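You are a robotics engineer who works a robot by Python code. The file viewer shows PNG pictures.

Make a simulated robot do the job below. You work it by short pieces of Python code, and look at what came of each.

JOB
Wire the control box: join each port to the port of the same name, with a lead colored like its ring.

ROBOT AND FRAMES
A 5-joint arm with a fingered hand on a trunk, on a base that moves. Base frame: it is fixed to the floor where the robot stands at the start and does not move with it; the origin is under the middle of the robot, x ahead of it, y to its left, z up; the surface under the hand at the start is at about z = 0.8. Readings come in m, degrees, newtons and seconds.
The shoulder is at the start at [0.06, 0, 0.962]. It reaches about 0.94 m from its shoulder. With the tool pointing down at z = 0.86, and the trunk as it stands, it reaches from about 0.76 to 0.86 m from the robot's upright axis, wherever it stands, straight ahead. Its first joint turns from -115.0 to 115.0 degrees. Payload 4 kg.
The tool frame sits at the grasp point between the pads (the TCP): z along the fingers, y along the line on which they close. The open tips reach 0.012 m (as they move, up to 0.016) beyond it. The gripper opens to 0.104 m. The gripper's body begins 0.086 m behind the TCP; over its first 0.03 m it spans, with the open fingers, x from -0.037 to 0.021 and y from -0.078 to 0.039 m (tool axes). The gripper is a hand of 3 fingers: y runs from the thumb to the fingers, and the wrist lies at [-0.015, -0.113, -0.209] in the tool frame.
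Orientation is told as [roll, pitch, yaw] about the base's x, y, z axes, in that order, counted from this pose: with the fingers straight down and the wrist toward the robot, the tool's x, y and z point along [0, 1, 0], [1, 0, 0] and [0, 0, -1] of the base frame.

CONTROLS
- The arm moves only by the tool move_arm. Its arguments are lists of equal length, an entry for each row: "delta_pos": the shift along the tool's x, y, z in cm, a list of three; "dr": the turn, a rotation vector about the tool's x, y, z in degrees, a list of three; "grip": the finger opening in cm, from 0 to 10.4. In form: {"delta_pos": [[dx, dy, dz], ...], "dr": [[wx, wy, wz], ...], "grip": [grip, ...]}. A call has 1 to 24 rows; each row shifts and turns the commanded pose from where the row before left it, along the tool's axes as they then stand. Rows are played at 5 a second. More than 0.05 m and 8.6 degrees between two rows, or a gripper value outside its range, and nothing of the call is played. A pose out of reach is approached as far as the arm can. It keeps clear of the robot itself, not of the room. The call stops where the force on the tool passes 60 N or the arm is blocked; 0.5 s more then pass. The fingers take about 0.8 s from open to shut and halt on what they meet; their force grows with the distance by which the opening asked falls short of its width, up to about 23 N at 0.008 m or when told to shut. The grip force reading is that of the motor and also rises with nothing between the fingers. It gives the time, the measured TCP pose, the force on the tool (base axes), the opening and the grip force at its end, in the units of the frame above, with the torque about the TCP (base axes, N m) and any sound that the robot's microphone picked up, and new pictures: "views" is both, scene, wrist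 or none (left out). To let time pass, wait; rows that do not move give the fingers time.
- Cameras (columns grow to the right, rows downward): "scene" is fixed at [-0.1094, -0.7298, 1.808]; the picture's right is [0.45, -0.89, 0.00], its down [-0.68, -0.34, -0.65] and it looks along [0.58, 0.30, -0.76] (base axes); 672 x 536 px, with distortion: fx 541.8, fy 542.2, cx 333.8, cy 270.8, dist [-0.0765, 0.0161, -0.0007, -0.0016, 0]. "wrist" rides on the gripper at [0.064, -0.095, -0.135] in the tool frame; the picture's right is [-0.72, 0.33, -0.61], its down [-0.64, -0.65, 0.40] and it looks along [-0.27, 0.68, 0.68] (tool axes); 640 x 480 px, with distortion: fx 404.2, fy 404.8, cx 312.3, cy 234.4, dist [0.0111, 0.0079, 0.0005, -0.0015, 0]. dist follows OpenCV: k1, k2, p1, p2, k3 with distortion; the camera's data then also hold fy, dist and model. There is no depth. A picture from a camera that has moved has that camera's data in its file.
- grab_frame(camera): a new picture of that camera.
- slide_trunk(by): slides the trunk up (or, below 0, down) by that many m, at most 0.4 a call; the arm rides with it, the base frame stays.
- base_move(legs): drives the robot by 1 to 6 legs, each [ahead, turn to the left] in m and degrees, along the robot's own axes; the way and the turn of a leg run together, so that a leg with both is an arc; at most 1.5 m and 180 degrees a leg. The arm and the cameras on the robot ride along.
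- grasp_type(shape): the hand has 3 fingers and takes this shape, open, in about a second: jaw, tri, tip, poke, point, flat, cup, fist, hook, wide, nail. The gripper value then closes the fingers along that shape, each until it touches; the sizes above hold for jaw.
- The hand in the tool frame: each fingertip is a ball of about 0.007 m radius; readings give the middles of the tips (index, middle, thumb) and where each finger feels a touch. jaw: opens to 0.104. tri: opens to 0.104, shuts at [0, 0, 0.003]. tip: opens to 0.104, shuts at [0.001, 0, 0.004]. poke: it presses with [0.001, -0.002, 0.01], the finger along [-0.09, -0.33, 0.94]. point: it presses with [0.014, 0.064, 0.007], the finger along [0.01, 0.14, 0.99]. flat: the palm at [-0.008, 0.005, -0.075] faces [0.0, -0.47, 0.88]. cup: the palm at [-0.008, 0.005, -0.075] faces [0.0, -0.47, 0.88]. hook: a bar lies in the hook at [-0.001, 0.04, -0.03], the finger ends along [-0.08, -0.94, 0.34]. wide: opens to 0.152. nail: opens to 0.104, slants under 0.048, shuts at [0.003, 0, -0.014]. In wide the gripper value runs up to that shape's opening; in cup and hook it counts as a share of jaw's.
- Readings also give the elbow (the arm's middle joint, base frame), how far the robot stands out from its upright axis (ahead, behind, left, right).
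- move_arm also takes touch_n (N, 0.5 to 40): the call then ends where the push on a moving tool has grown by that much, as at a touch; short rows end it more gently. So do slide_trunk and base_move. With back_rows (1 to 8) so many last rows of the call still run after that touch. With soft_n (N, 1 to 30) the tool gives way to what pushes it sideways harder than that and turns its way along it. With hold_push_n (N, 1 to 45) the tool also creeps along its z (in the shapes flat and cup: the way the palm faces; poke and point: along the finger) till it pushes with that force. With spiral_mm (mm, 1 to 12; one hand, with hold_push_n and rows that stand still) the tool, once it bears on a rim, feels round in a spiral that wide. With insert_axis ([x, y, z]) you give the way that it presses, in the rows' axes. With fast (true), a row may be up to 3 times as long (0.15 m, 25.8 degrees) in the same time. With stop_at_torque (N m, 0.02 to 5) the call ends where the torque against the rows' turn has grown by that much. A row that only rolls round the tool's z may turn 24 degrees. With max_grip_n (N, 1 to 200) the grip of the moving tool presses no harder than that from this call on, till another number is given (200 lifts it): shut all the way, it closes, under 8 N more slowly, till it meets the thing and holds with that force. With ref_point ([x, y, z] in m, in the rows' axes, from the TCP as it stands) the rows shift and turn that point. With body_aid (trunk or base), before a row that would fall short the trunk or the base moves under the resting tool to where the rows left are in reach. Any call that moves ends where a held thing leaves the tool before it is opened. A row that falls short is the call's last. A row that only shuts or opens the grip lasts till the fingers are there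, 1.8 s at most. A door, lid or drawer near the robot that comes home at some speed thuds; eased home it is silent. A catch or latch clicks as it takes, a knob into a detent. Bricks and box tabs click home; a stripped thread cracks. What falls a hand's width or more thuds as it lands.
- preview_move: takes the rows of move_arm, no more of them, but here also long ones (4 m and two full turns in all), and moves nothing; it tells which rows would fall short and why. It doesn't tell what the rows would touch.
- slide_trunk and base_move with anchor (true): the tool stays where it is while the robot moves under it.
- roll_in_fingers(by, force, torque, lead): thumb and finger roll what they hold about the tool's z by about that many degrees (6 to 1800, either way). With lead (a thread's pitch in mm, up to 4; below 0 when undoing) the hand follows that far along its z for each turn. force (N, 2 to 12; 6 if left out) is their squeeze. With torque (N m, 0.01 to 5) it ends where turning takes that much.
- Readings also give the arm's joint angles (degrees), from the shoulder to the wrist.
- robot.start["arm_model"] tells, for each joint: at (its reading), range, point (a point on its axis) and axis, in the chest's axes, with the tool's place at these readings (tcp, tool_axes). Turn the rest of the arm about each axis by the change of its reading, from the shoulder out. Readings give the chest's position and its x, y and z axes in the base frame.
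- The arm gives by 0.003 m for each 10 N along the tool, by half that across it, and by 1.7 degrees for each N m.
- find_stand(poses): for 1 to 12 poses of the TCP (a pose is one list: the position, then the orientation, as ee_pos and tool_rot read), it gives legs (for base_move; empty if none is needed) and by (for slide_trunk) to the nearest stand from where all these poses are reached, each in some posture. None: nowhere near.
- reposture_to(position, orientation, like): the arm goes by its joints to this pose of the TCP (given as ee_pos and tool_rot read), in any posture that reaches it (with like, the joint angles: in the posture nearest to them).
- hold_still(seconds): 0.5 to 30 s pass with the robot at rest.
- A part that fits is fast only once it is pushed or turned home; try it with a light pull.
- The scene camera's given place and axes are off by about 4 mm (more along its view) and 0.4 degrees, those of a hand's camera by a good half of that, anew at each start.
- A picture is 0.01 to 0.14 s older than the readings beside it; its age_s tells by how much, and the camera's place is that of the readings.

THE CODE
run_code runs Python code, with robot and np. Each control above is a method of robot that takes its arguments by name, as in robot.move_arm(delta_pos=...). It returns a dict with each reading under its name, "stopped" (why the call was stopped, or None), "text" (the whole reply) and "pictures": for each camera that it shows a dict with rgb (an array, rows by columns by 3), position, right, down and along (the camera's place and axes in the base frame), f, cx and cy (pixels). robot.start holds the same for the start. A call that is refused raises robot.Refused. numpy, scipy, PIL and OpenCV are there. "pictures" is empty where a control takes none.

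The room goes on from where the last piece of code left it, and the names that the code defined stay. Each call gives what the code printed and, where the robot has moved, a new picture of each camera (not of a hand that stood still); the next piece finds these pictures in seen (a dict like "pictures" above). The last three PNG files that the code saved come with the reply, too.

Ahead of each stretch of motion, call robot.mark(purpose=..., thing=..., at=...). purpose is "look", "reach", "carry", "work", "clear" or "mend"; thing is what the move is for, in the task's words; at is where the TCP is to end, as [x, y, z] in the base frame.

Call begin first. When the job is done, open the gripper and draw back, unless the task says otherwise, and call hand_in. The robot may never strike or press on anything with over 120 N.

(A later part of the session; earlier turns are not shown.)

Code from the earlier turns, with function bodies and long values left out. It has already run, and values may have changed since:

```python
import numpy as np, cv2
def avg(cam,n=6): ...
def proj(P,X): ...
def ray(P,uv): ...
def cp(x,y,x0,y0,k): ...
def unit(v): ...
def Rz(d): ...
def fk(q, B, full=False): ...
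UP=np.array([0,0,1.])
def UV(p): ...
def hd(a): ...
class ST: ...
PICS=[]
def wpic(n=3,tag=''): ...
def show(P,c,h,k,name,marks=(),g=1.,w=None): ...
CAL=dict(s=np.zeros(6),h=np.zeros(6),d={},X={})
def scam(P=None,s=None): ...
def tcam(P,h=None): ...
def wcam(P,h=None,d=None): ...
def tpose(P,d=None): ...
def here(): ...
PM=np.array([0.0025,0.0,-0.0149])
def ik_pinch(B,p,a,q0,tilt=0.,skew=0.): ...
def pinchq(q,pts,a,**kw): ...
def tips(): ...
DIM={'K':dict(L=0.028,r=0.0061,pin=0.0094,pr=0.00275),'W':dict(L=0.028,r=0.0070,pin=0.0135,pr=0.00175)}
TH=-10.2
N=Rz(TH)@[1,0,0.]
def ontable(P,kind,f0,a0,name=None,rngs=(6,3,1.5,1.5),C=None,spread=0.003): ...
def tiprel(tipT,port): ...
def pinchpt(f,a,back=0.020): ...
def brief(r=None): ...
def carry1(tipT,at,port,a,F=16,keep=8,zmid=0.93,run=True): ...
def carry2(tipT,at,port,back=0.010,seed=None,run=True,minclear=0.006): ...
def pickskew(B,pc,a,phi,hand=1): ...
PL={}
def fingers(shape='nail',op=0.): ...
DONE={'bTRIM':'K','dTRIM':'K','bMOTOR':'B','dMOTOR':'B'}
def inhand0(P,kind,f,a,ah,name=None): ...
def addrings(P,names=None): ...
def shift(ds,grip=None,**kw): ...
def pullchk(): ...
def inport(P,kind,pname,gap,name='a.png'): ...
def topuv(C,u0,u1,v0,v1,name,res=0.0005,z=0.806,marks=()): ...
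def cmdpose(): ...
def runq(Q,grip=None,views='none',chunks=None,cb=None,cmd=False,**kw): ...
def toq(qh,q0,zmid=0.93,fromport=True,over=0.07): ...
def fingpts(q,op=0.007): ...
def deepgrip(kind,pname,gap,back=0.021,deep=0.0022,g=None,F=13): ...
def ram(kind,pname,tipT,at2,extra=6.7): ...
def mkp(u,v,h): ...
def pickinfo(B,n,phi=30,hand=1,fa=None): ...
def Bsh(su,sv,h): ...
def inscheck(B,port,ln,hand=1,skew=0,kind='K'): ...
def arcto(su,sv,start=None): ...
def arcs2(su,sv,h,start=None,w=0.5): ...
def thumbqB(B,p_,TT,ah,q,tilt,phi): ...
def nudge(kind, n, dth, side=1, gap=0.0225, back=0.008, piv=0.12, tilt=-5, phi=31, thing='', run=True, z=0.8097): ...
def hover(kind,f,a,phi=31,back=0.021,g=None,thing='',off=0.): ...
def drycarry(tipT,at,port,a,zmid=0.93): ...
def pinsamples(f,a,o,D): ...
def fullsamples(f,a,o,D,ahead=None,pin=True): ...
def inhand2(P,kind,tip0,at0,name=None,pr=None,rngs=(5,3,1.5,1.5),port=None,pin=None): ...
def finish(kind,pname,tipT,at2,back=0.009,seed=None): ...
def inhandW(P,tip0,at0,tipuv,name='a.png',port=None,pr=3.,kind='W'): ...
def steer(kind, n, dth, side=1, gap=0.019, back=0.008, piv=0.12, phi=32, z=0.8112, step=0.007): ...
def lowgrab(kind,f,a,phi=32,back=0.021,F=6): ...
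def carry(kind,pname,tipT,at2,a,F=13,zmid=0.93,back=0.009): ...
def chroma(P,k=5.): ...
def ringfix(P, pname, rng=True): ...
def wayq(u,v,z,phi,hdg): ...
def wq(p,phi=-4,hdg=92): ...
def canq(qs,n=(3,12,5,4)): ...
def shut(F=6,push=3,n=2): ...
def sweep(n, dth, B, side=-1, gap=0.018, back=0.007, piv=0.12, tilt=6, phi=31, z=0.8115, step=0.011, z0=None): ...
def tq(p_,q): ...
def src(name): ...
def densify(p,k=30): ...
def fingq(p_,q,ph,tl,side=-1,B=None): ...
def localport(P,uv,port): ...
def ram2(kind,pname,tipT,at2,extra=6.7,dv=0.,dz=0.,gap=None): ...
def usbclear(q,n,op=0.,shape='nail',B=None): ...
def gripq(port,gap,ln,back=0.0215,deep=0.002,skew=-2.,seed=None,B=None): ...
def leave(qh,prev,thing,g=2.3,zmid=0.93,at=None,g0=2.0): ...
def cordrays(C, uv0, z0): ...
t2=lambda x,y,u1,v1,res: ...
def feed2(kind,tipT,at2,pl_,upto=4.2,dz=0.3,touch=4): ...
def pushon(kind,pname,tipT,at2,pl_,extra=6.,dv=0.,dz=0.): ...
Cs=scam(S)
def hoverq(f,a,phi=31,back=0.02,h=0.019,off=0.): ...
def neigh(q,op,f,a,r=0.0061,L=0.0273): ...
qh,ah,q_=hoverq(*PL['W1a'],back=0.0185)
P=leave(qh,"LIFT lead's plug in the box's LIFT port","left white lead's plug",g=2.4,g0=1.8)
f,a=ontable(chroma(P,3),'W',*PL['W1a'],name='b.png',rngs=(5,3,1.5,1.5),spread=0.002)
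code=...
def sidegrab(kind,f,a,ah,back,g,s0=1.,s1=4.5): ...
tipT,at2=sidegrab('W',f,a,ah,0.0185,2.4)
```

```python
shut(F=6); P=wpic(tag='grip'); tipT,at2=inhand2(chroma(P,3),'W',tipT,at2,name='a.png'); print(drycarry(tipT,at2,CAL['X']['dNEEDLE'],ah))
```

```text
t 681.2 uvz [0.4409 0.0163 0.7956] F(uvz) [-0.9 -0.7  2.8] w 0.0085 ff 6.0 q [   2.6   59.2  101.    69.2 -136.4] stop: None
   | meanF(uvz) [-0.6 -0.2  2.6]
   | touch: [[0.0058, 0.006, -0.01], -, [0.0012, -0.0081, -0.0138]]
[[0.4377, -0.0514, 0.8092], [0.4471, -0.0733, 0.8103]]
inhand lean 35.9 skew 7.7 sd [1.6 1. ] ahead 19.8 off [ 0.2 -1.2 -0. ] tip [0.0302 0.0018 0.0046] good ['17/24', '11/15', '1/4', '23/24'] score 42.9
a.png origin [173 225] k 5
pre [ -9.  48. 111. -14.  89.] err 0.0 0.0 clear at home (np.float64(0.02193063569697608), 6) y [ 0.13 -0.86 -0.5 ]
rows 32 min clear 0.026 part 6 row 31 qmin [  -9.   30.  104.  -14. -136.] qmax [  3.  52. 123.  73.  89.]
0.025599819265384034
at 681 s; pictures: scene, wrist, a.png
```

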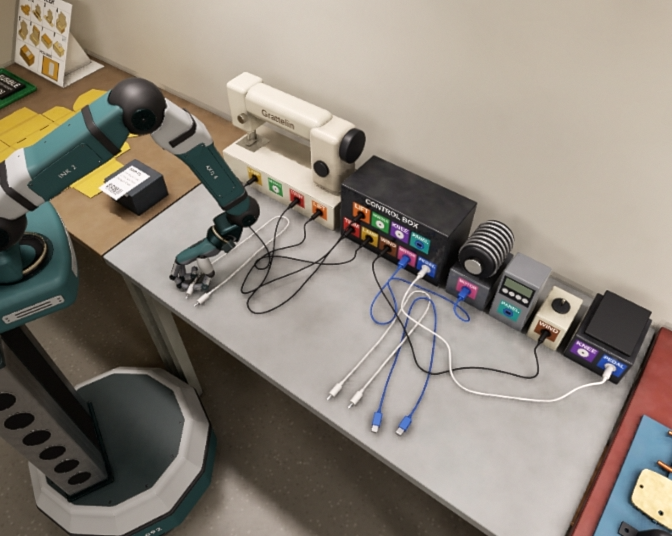

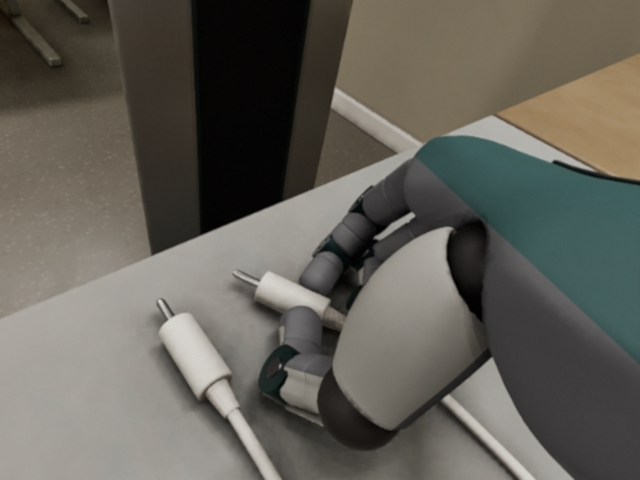

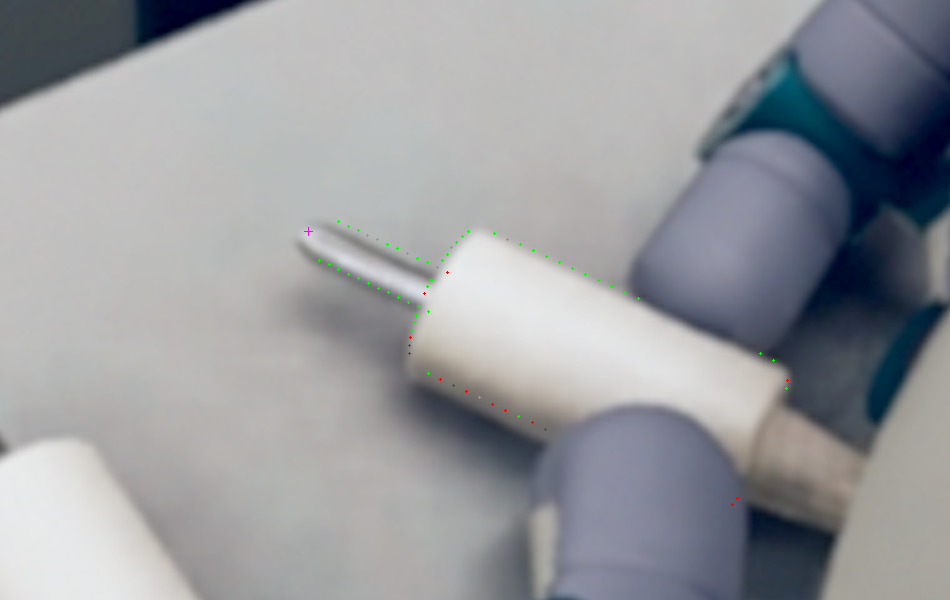

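```python
p,R=tpose(P); print(DIM)
f,a=ontable(chroma(P,3),'W',p+R@(tipT-at2*DIM['W']['pin']),unit(R@at2*[1,1,0]),name='a.png',rngs=(4,2.5,1.5,1.2),spread=0.0015)
tt=R.T@(f+a*DIM['W']['pin']-p); aa=R.T@a; print('table-based tip',tt.round(4),'lean %.1f skew %.1f'%(np.degrees(np.arctan2(aa[2],aa[0])),np.degrees(np.arcsin(aa[1]))), proj(tcam(P),tt), cp(299,231,173,225,5))
t1,a1=inhandW(chroma(P,3),tt,aa,cp(299,231,173,225,5),name='b.png')
t2_,a2_=inhandW(P,tt,aa,cp(299,231,173,225,5),name=None)
```

```text
{'K': {'L': 0.0273, 'r': 0.0061, 'pin': 0.0094, 'pr': 0.00275}, 'W': {'L': 0.0273, 'r': 0.00615, 'pin': 0.0137, 'pr': 0.00175}}
ontable front [ 0.4229 -0.0678  0.807 ] moved [-0.7  0.5] hd -163.6 pitch 1.8 good ['32/44', '14/15', '1/4'] score 42.4
a.png origin [201 237] k 5
table-based tip [0.0302 0.0014 0.0057] lean 31.8 skew 3.7 [[232.48   272.3177]] [232.4 270.8]
inhandW lean 28.4 skew 2.8 sd [0.7 0.5] ahead 19.9 off [-1.1 -0.2  2.1] tip [ 0.0314 -0.0001  0.0032] good ['25/25', '14/15', '1/4'] score 34.1 bias 0.67
b.png origin [183 231] k 5
inhandW lean 28.4 skew 2.8 sd [0.7 0.5] ahead 19.9 off [-1.2 -0.2  2.2] tip [ 0.0314 -0.0001  0.0032] good ['25/25', '14/15', '1/4'] score 34.0 bias 0.67
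at 681 s; pictures: a.png, b.png
```

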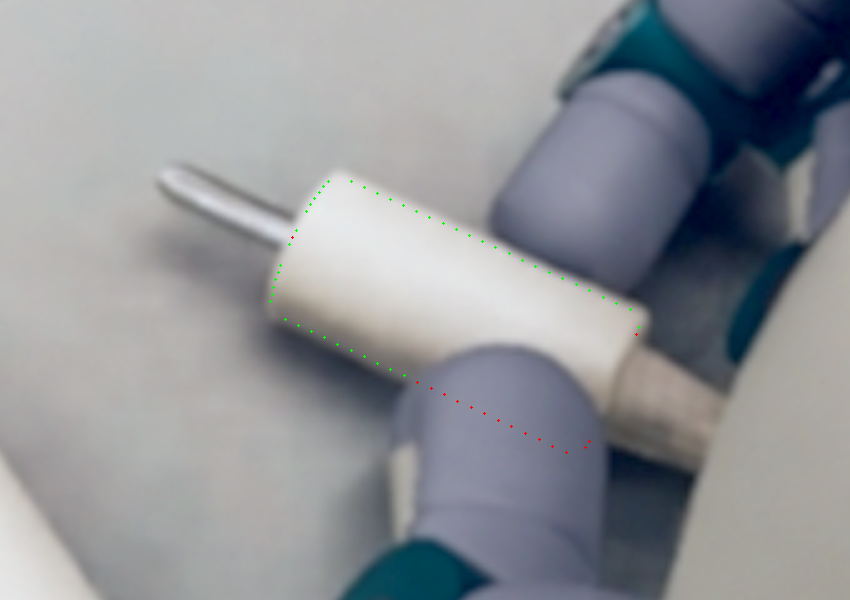

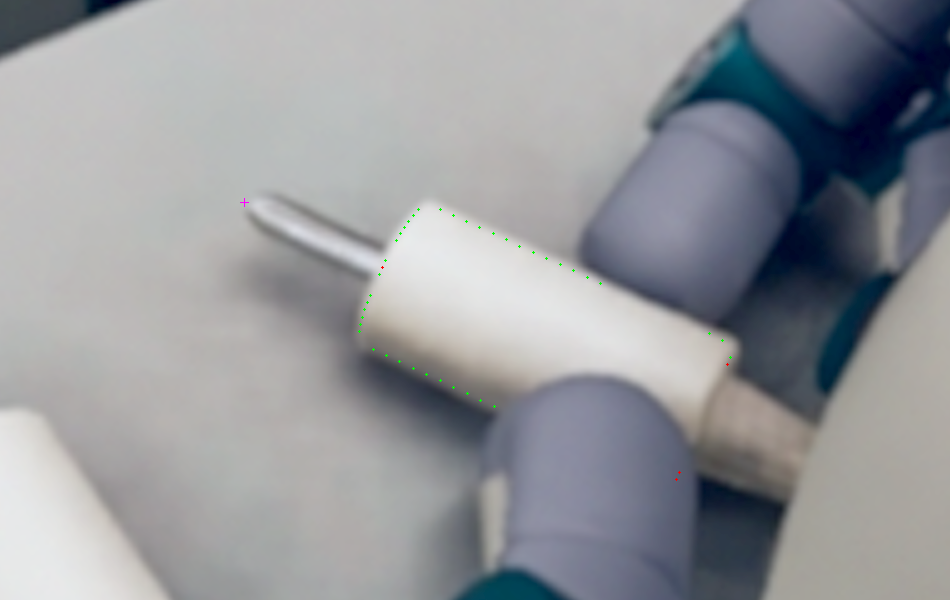

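```python
WB=(tt-t1,aa-a1); tipT,at2=tt,aa; port=CAL['X']['dNEEDLE']
robot.mark(purpose="carry",thing="white lead's plug to the machine's NEEDLE port",at=(port-N*0.04).tolist())
Qrest=carry1(tipT,at2,port,ah,F=7.5); P=wpic(5,tag='carry'); addrings(P)
t1,a1=inhand2(chroma(P,3),'W',tipT,at2,name='b.png',pin=False,rngs=(4,2.5,1.5,1.2))
```

```text
pre [ -9.  47. 108.  -4.  90.] err 0.0 0.0 clear at home (np.float64(0.023367988436262328), 6) y [ 0.06 -0.84 -0.54]
rows 32 min clear 0.030 part 6 row 31 qmin [  -9.   31.  104.   -4. -136.] qmax [  3.  52. 119.  73.  90.]
t 686.5 uvz [0.5955 0.045  0.9074] F(uvz) [0.  0.  0.1] w 0.0063 ff 7.5 q [ -2.4  32.7 110.6  36.9  12.8] stop: None
   | touch: [[0.0034, 0.0039, -0.0106], -, [0.0016, -0.0081, -0.0135]]
rings []
inhand lean 27.6 skew 2.5 sd [1.  0.7] ahead 19.8 off [-1.9  0.   3.5] tip [ 0.0313 -0.0006  0.0048] good ['19/24', '12/15', '1/4'] score 21.7
b.png origin [181 234] k 5
at 686 s; pictures: scene, wrist, b.png
```

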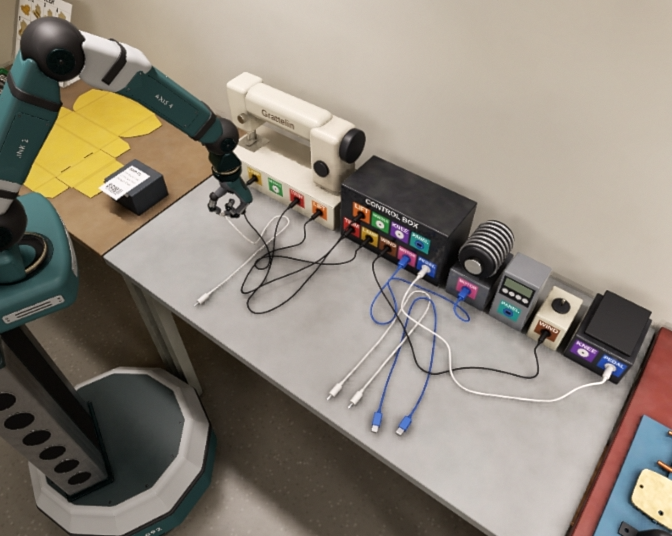

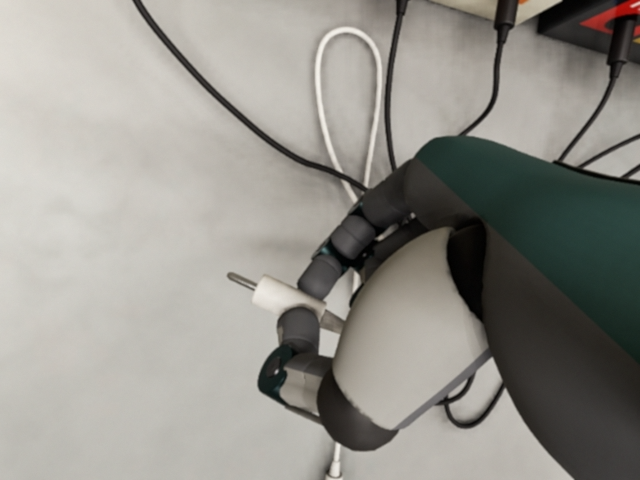

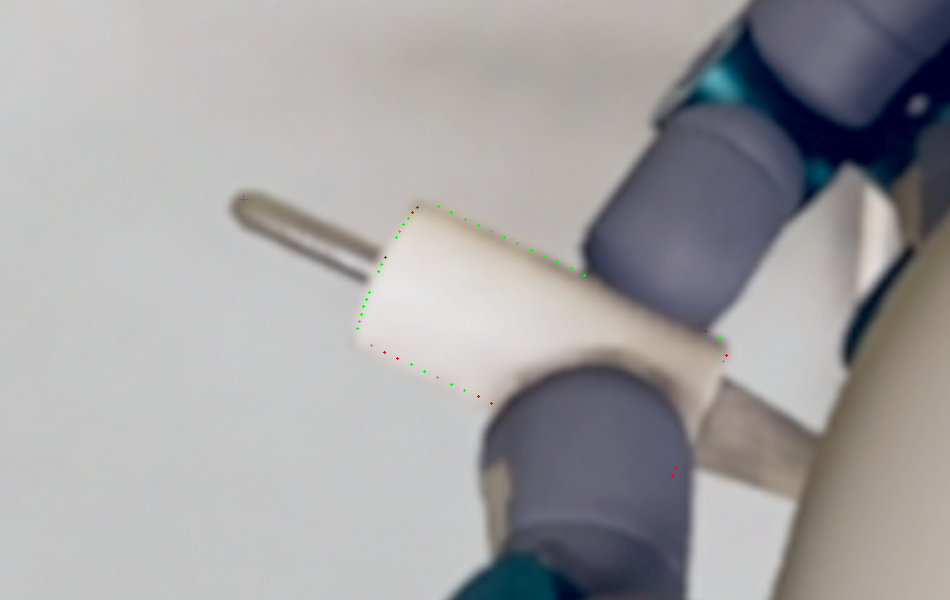

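```python
t1,a1=inhandW(chroma(P,3),t1,a1,cp(232,200,181,234,5),name='b.png')
S=avg('scene',12); Cs=scam(S); p,R=tpose(P); C=tcam(P); rd=unit(t1-C['position'])
ms=proj(Cs,[p+R@(t1+rd*d) for d in (-0.004,0,0.004)]+[p+R@(t1-a1*0.0137)]); print(ms); show(S,ms[1],12,30,'a.png',marks=ms,w=16)
```

```text
inhandW lean 26.5 skew 1.5 sd [1.  0.8] ahead 19.8 off [-1.7  0.   3.5] tip [ 0.0318 -0.0012  0.0041] good ['20/24', '11/15', '2/4'] score 19.6 bias 0.24
b.png origin [180 234] k 5
[[216.2091 207.3397]
 [216.4163 208.7433]
 [216.6228 210.1418]
 [218.3991 210.1801]]
a.png origin 200 197 k 30
at 686 s; pictures: b.png, a.png
```

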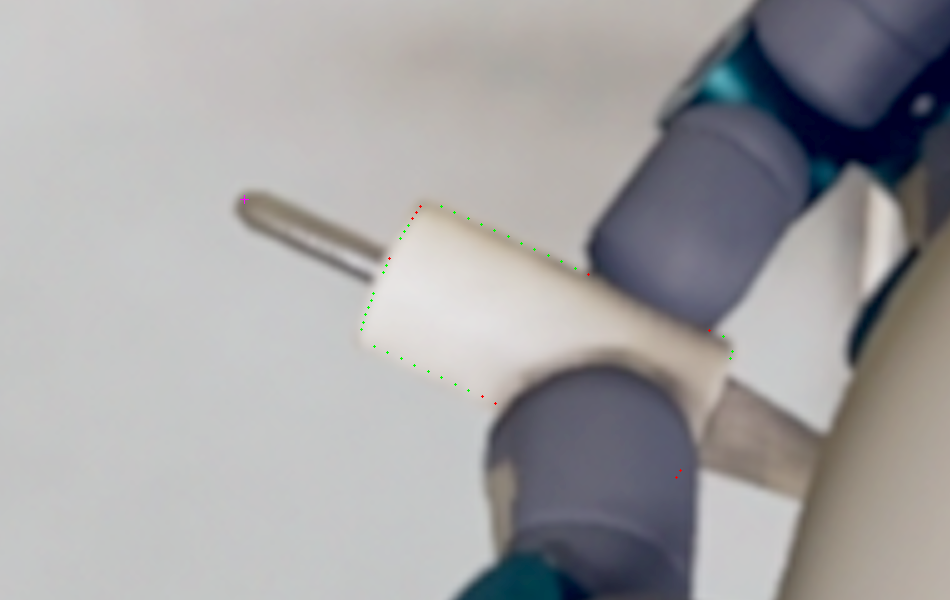

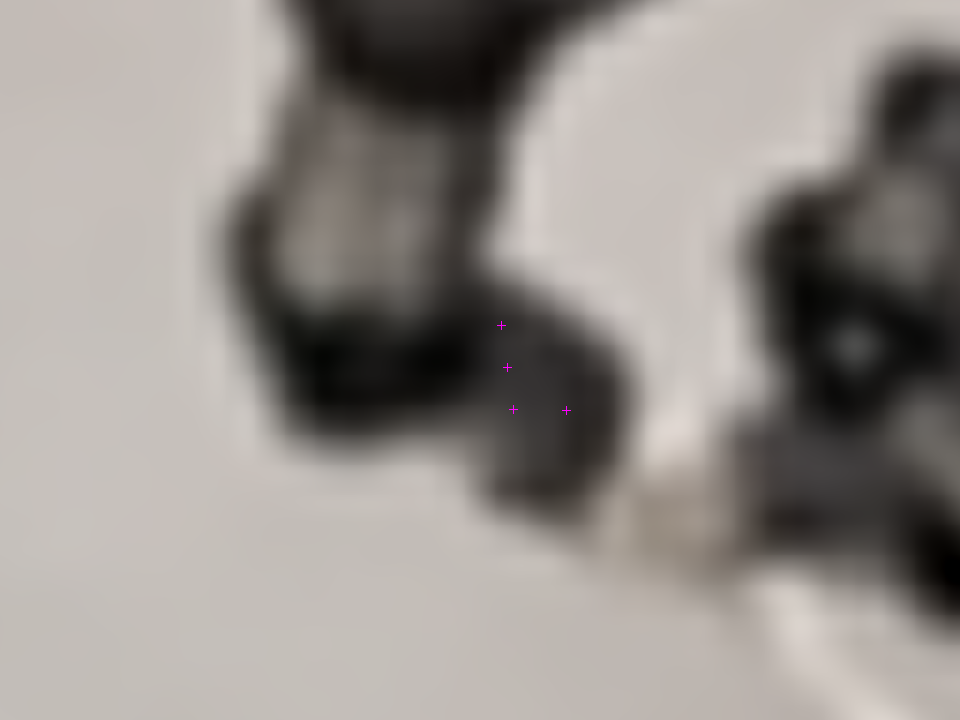

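```python
tipT=t1+WB[0]*0.5; at2=unit(a1+WB[1]*0.5)
if carry2(tipT,at2,port,back=0.008,seed=Qrest[-1]):
    P=wpic(6,tag='pre'); addrings(P); t1,a1=inhand2(chroma(P,3),'W',t1,a1,name='a.png',pin=False,port=port,rngs=(4,2.5,1.5,1.2))
    show(P,(225,275),40,10,'b.png',w=50,marks=proj(wcam(P),[port]),g=1.0)
```

```text
pre [ -9.  47. 105.   3.  90.] err 0.0 0.0 clear at home (np.float64(0.020185510467418694), 6) y [ 0.03 -0.83 -0.55]
rows 12 min clear 0.031 part 6 row 11 qmin [ -9.  33. 105.   3.  17.] qmax [ -3.  47. 112.  35.  90.]
t 689.3 uvz [0.7614 0.0646 0.8372] F(uvz) [-0.  -0.3 -0.2] w 0.0063 ff 7.5 q [ -8.9  47.2 105.2   3.4  89.7] stop: None
   | touch: [[0.0027, 0.0042, -0.0114], -, [0.002, -0.0081, -0.0127]]
rings [('dNEEDLE', [-2.1, -1.0], 0.78)]
inhand lean 26.2 skew 2.0 sd [1.3 0.9] ahead 20.0 off [-1.8 -0.4  3.7] tip [ 0.032  -0.0013  0.0043] good ['24/24', '14/15', '2/4'] score 36.2
   tip-port [-9.2  2.6  3. ] axis off (v,z deg) [-0.9  1.4]
a.png origin [179 234] k 5
b.png origin 175 235 k 10
at 689 s; pictures: scene, wrist, a.png, b.png
```

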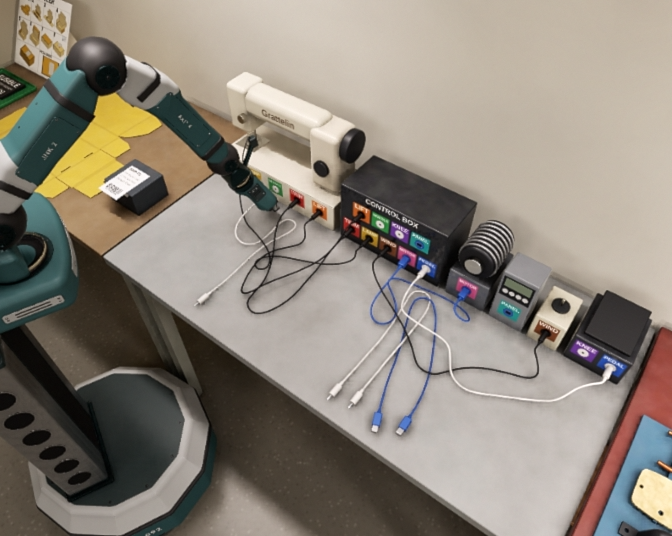

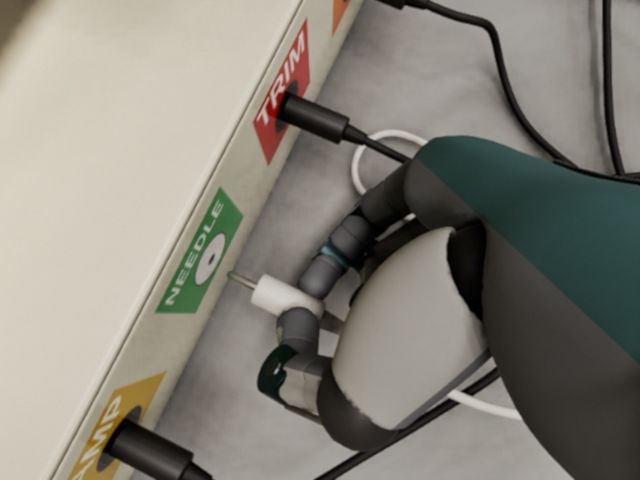

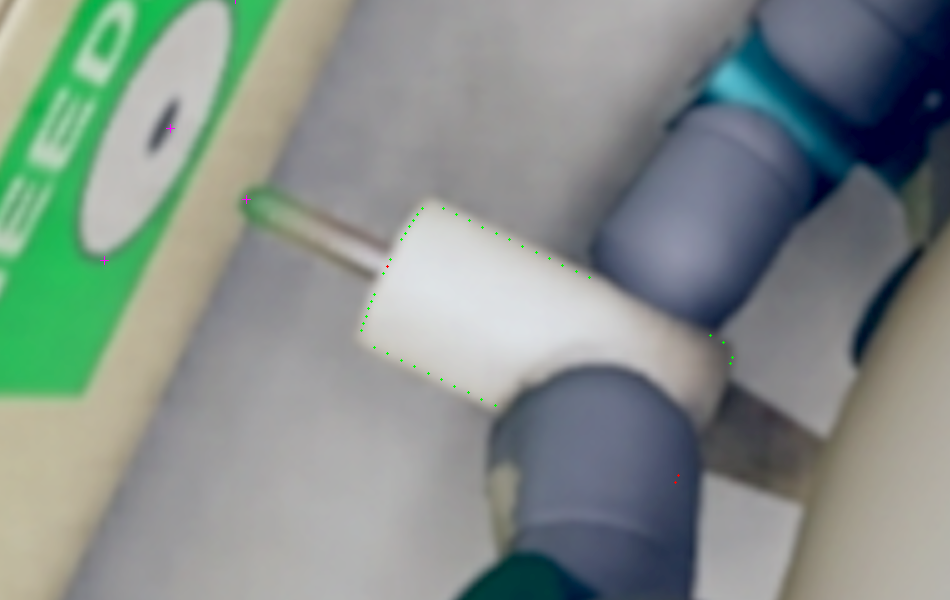

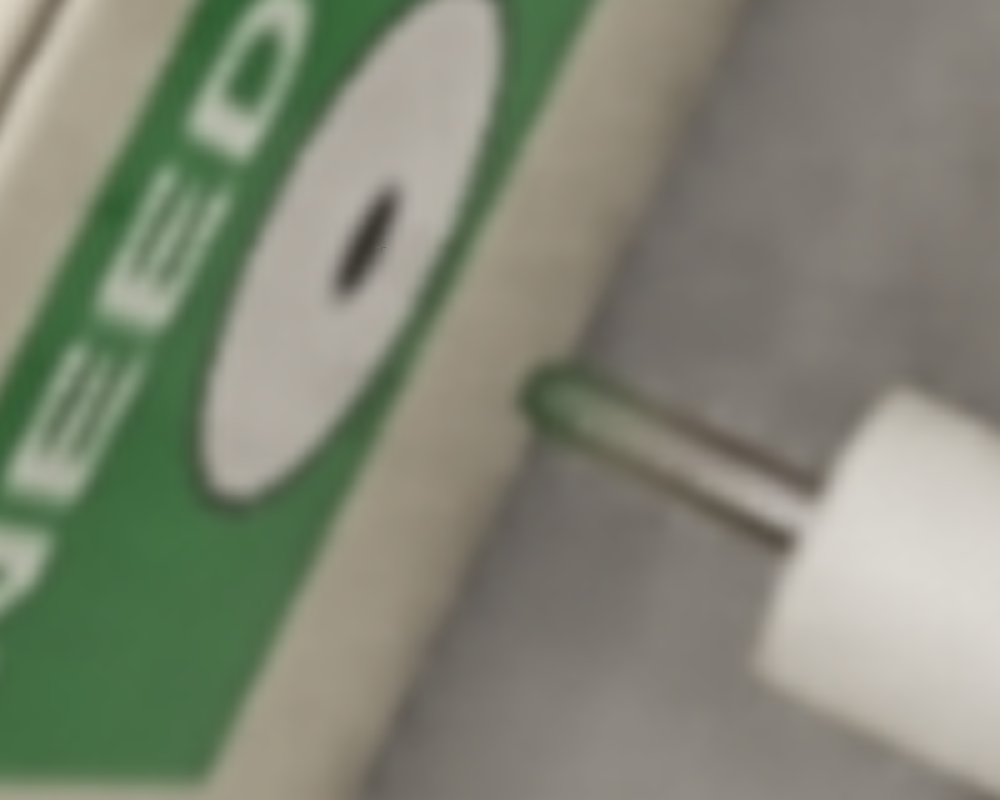

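```python
code='''
def tipray(P,uv,tip):
    C=tcam(P); d=unit(np.ravel(ray(C,uv))); return C['position']+d*((tip-C['position'])@d)
'''
open('lib34.py','a').write(code); exec(code)
pl_=localport(P,cp(367,241,175,235,10),port); tipT=tipray(P,cp(521,389,175,235,10),t1+WB[0]*0.5); at2=unit(a1+WB[1]*0.5); print(tipT,tiprel(tipT,pl_),np.degrees(UV(here()[1]@at2)[1:]))
robot.mark(purpose="work",thing="white lead's plug into the machine's NEEDLE port",at=(port-N*0.015).tolist())
P=feed2('W',tipT,at2,pl_,upto=6.5,dz=0.,touch=3.5); t_,a_=inhand2(chroma(P,3),'W',t1,a1,name='a.png',pin=False,port=pl_,rngs=(4,2.5,1.5,1.2))
```

```text
local shift [0.6 0.  0.2]
[ 0.032  -0.0007  0.0058] [-9.   2.9  1.4] [-0.358  -0.2025]
t 692.0 uvz [0.7745 0.0586 0.8358] F(uvz) [-0.5  0.5  0.7] w 0.0057 ff 7.5 q [ -8.7  48.7 101.9   5.1  89.5] stop: stopped in row 10: the force on the tool changed by as much as was asked
   | touch: [[0.002, 0.004, -0.0108], -, [0.0018, -0.0079, -0.0104]]
inhand lean 28.9 skew -1.1 sd [1.4 1. ] ahead 19.6 off [-2.1 -0.1  3.9] tip [ 0.0306 -0.0034  0.0059] good ['23/24', '14/15', '2/4'] score 32.7
   tip-port [2.6 0.  0.7] axis off (v,z deg) [3.2 1. ]
a.png origin [179 238] k 5
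at 692 s; pictures: scene, wrist, a.png
```

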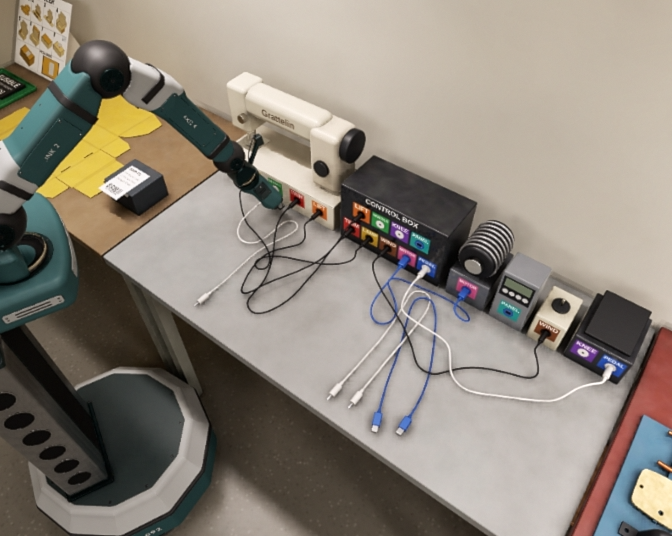

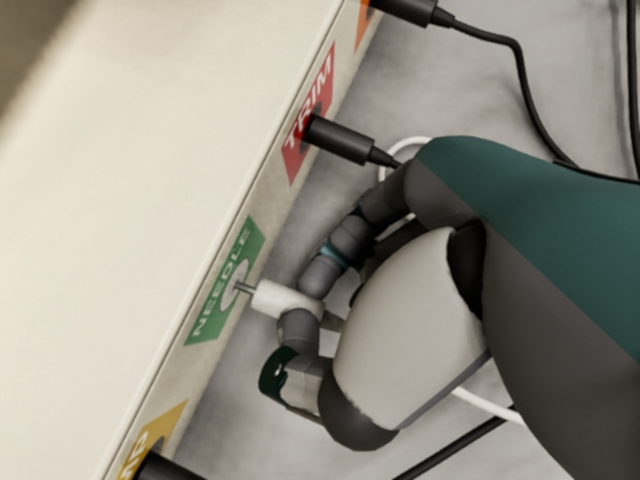

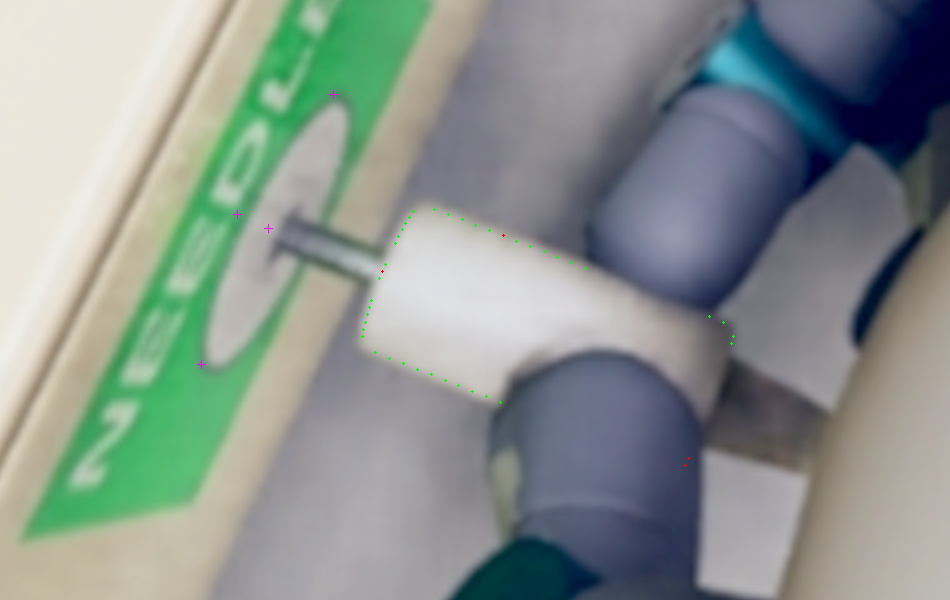

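```python
pl_=localport(P,cp(281,238,179,238,5),pl_); print(tiprel(t_,pl_))
print(pushon('W','dNEEDLE',t_,a_,pl_,extra=4.5,dv=1.5,dz=0.2))
```

```text
local shift [-1.3  0.3 -0.3]
[ 3.9 -0.3  1. ]
t 694.1 uvz [0.7894 0.0603 0.8355] F(uvz) [-4.4  0.3  0.5] w 0.005 ff 13.0 q [-9.2 50.  98.9  7.  90.2] stop: None
   | touch: [[-0.0001, 0.0031, -0.0093], -, [0.0012, -0.0089, -0.0081]]
a.png origin 200 240 k 5
False
at 694 s; pictures: scene, wrist, a.png
```

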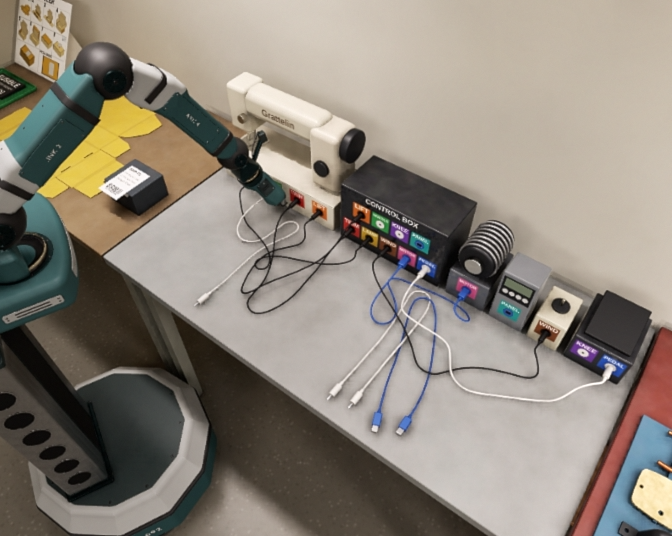

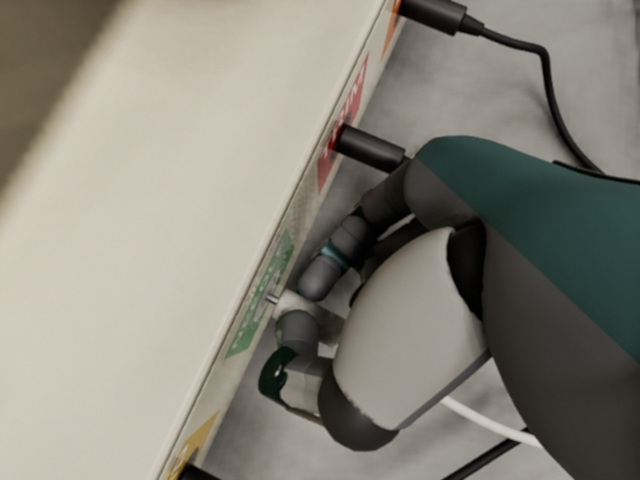

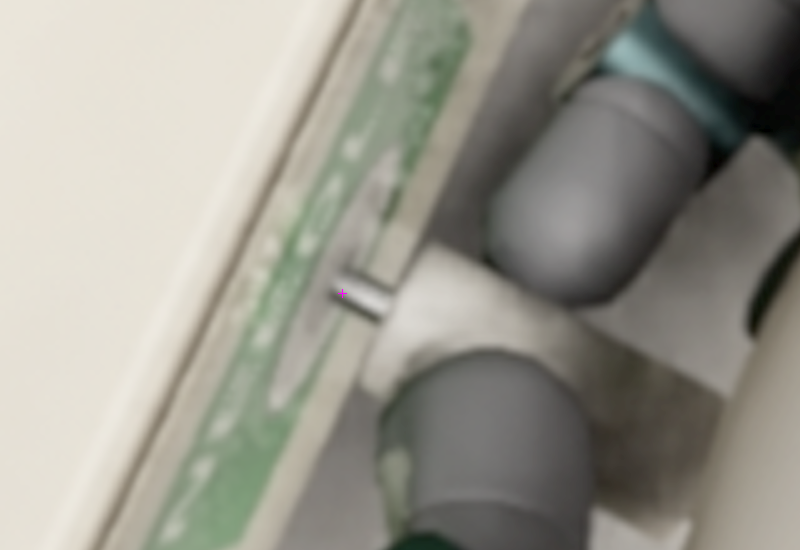

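```python
P=PICS[-1]; pl2=localport(P,cp(338,284,200,240,5),pl_); CAL['X']['dNEEDLE']=(pl2+pl_)/2; print(UV(CAL['X']['dNEEDLE']),UV(port))
tipT,at2=deepgrip('W','dNEEDLE',0.005,back=0.021,deep=0.0018,g=1.9)
```

```text
local shift [ 0.6 -0.5  0.1]
[0.8016 0.0582 0.8452] [0.802  0.0581 0.8453]
regrip shift [-9.8  6.9 -4.2]
t 696.4 uvz [0.782  0.0687 0.8305] F(uvz) [ 0.4 -2.2  1.1] w 0.0195 ff 0.1 q [ -9.7  49.7 100.9   5.3  90.6] stop: None
   | touch: [-, [-0.0117, 0.0004, -0.0244], -]
err [ 1.5  1.3 -1.4]
t 697.6 uvz [0.7816 0.069  0.8303] F(uvz) [ 0.7 -1.  -1. ] w 0.0087 ff 7.0 q [ -9.7  49.6 101.    5.2  90.6] stop: None
   | meanF(uvz) [ 0.3 -1.6  0.5]
   | touch: [[0.0041, 0.0048, -0.0159], -, [0.0024, -0.0071, -0.0163]]
inhand lean 27.5 skew 3.9 sd [0.8 0.5] ahead 18.5 off [ 0.3  0.4 -0.6] tip [ 0.0321  0.0018 -0.0009] good ['24/24', '15/15', '4/4'] score 33.1
   tip-port [ 8.3  1.2 -1.4] axis off (v,z deg) [-1.8 -0.6]
b.png origin [190 224] k 5
at 698 s; pictures: scene, wrist, b.png
```

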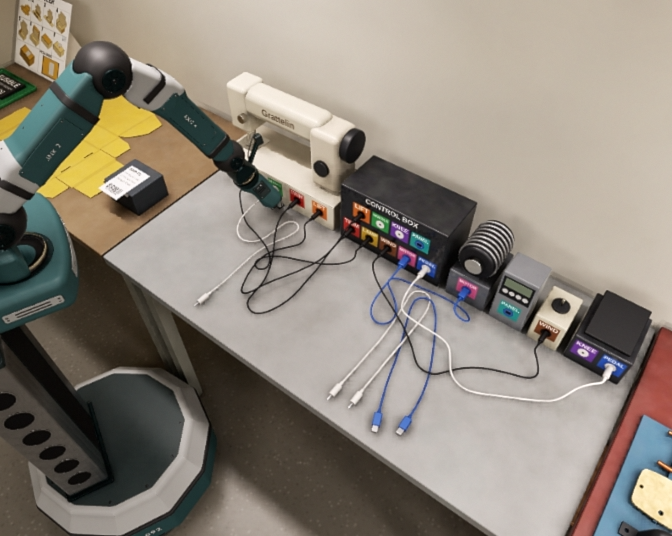

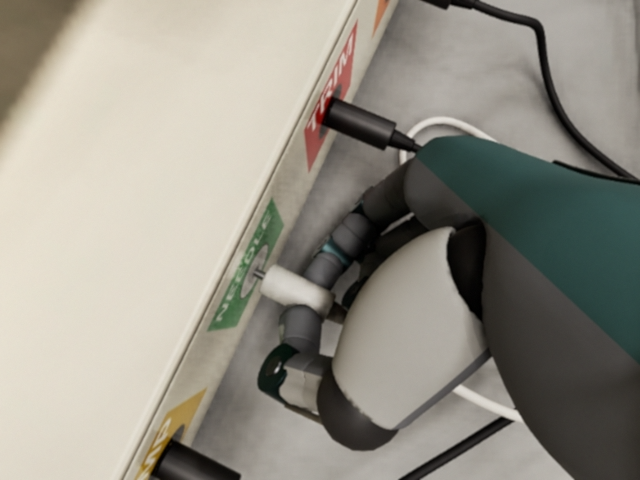

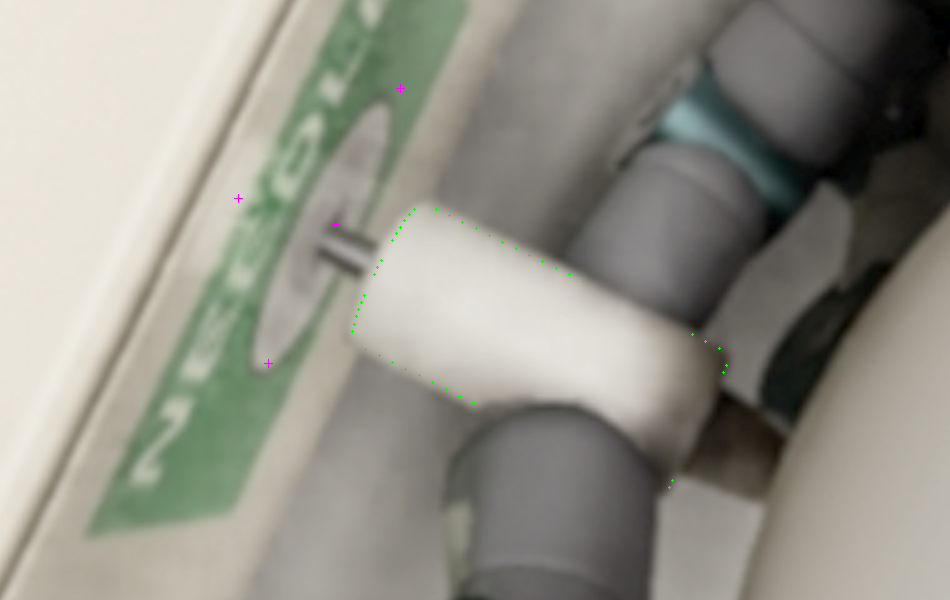

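```python
print(ram2('W','dNEEDLE',tipT,at2,dv=-1.0,dz=0.2,gap=4.4,extra=7.0))
```

```text
t 699.5 uvz [0.7891 0.0667 0.8317] F(uvz) [-8.9 -1.  -1.3] w 0.0072 ff 13.4 q [-9.8 50.5 98.9  6.6 91. ] stop: None
   | touch: [[0.0044, 0.0049, -0.0148], -, [0.0012, -0.0071, -0.0167]]
a.png origin 200 240 k 5
False
at 700 s; pictures: scene, wrist, a.png
```

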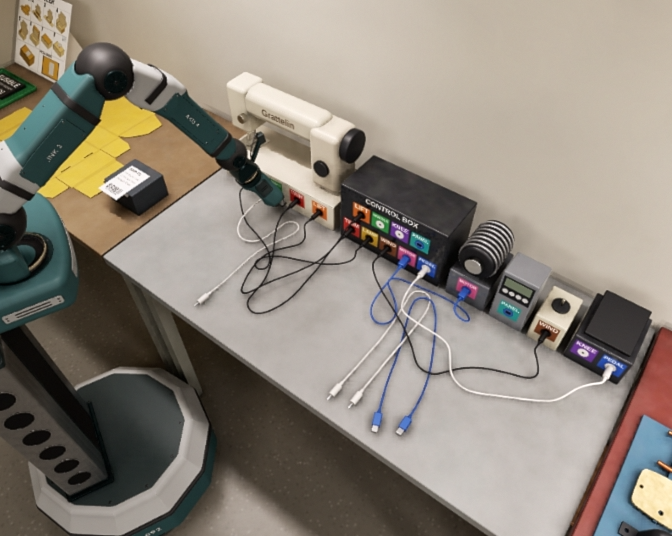

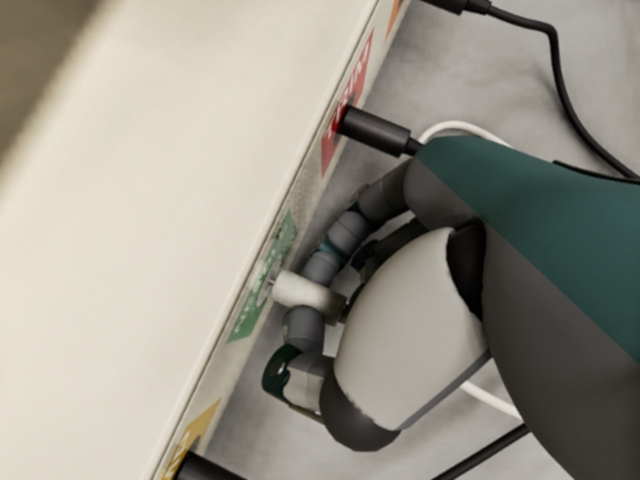

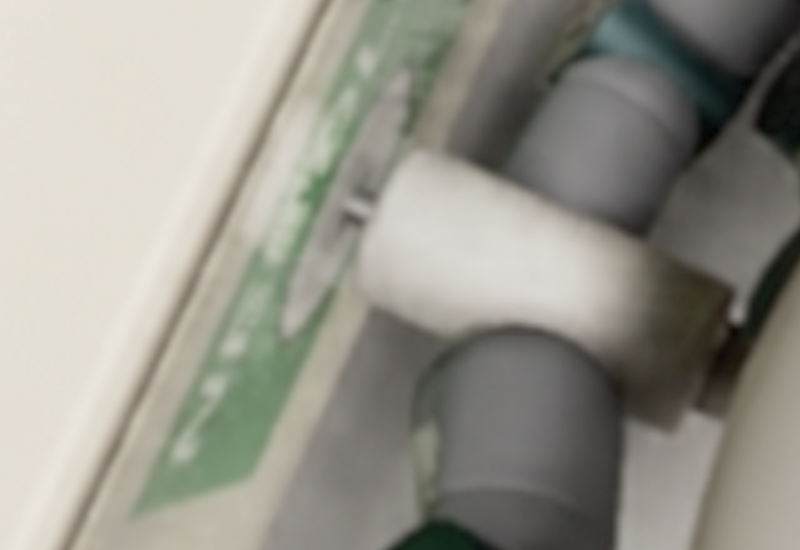

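```python
r=shift([(2,-0.3,0.1),(4.2,-0.5,0.2),(6,-0.5,0.2)],touch_n=10,cmd=True); snap='snap' in r['text']
if snap: pullchk(); DONE['dNEEDLE']='W'
P=wpic(5,tag='home'); show(P,(280,295),55,5,'a.png',w=80,g=.7); print(snap)
```

```text
t 700.5 uvz [0.7903 0.0663 0.8312] F(uvz) [-9.2 -0.5 -1.2] w 0.0072 ff 12.8 q [-9.9 50.7 98.6  6.7 91. ] stop: None
   | touch: [[0.0037, 0.0052, -0.0147], -, [0.001, -0.0067, -0.0171]]
   | heard: snap
t 701.9 uvz [0.7882 0.0667 0.8323] F(uvz) [ 0.9  0.5 -0.6] w 0.0069 ff 5.7 q [-9.7 50.2 99.3  6.3 90.7] stop: None
   | meanF(uvz) [ 0.5 -1.  -0.7]
   | touch: [[0.0035, 0.0049, -0.0133], -, [0.0028, -0.0066, -0.0162]]
a.png origin 200 240 k 5
True
at 702 s; pictures: scene, wrist, a.png
```

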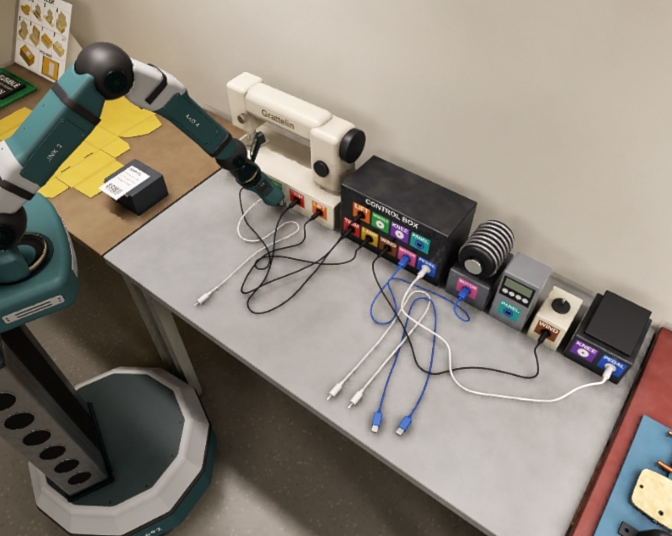

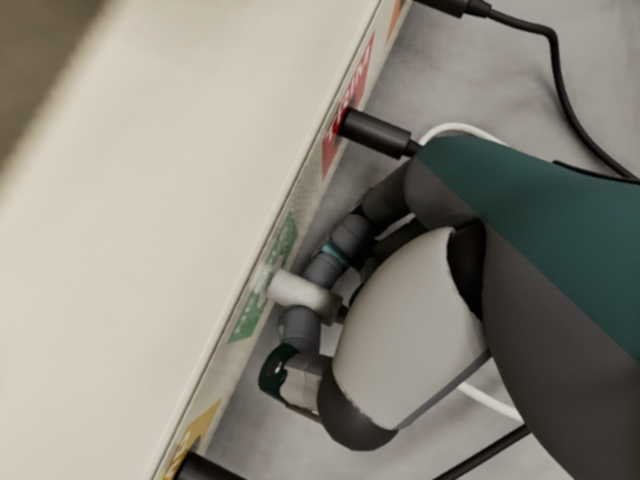

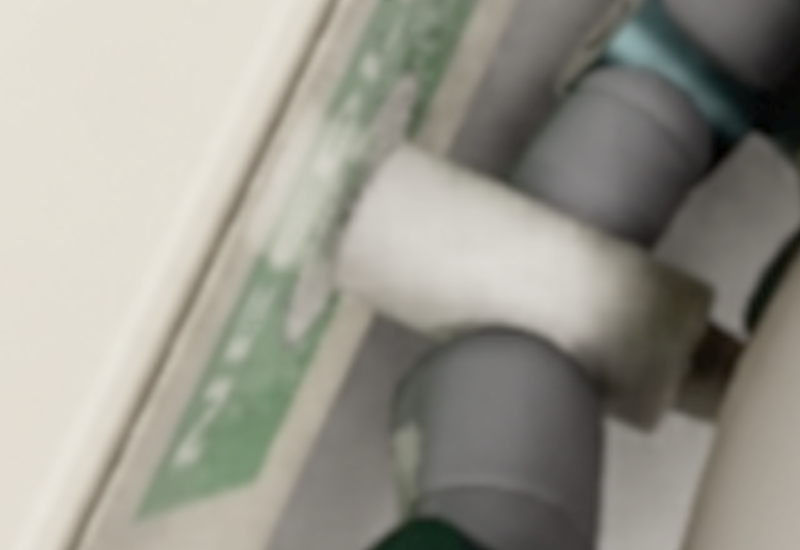

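```python
print(ST.r['time'],DONE)
r=shift([(-1.3,0,0),(-2.5,0,0),(-2.5,0,0),(-2.5,0,0)],cmd=True); P=wpic(5,tag='home'); show(P,(280,295),55,5,'a.png',w=80,g=.7)
S=avg('scene',10); Cs=scam(S); topuv(Cs,0.38,0.84,-0.30,0.20,'b.png',res=0.00045)
```

```text
701.9 {'bTRIM': 'K', 'dTRIM': 'K', 'bMOTOR': 'B', 'dMOTOR': 'B', 'dLAMP': 'K', 'bLAMP': 'K', 'dLIFT': 'K', 'dPEDAL': 'W', 'bPEDAL': 'W', 'dWIND': 'K', 'bWIND': 'K', 'bLIFT': 'K', 'dNEEDLE': 'W'}
t 703.2 uvz [0.7875 0.0662 0.8311] F(uvz) [ 3.4  0.7 -1.3] w 0.0067 ff 12.5 q [-9.7 50.1 99.6  6.1 90.6] stop: None
   | meanF(uvz) [ 3.6 -0.1 -0.6]
   | touch: [[0.0052, 0.0046, -0.0146], -, [0.0034, -0.0084, -0.0167]]
a.png origin 200 240 k 5
at 703 s; pictures: scene, wrist, a.png, b.png
```

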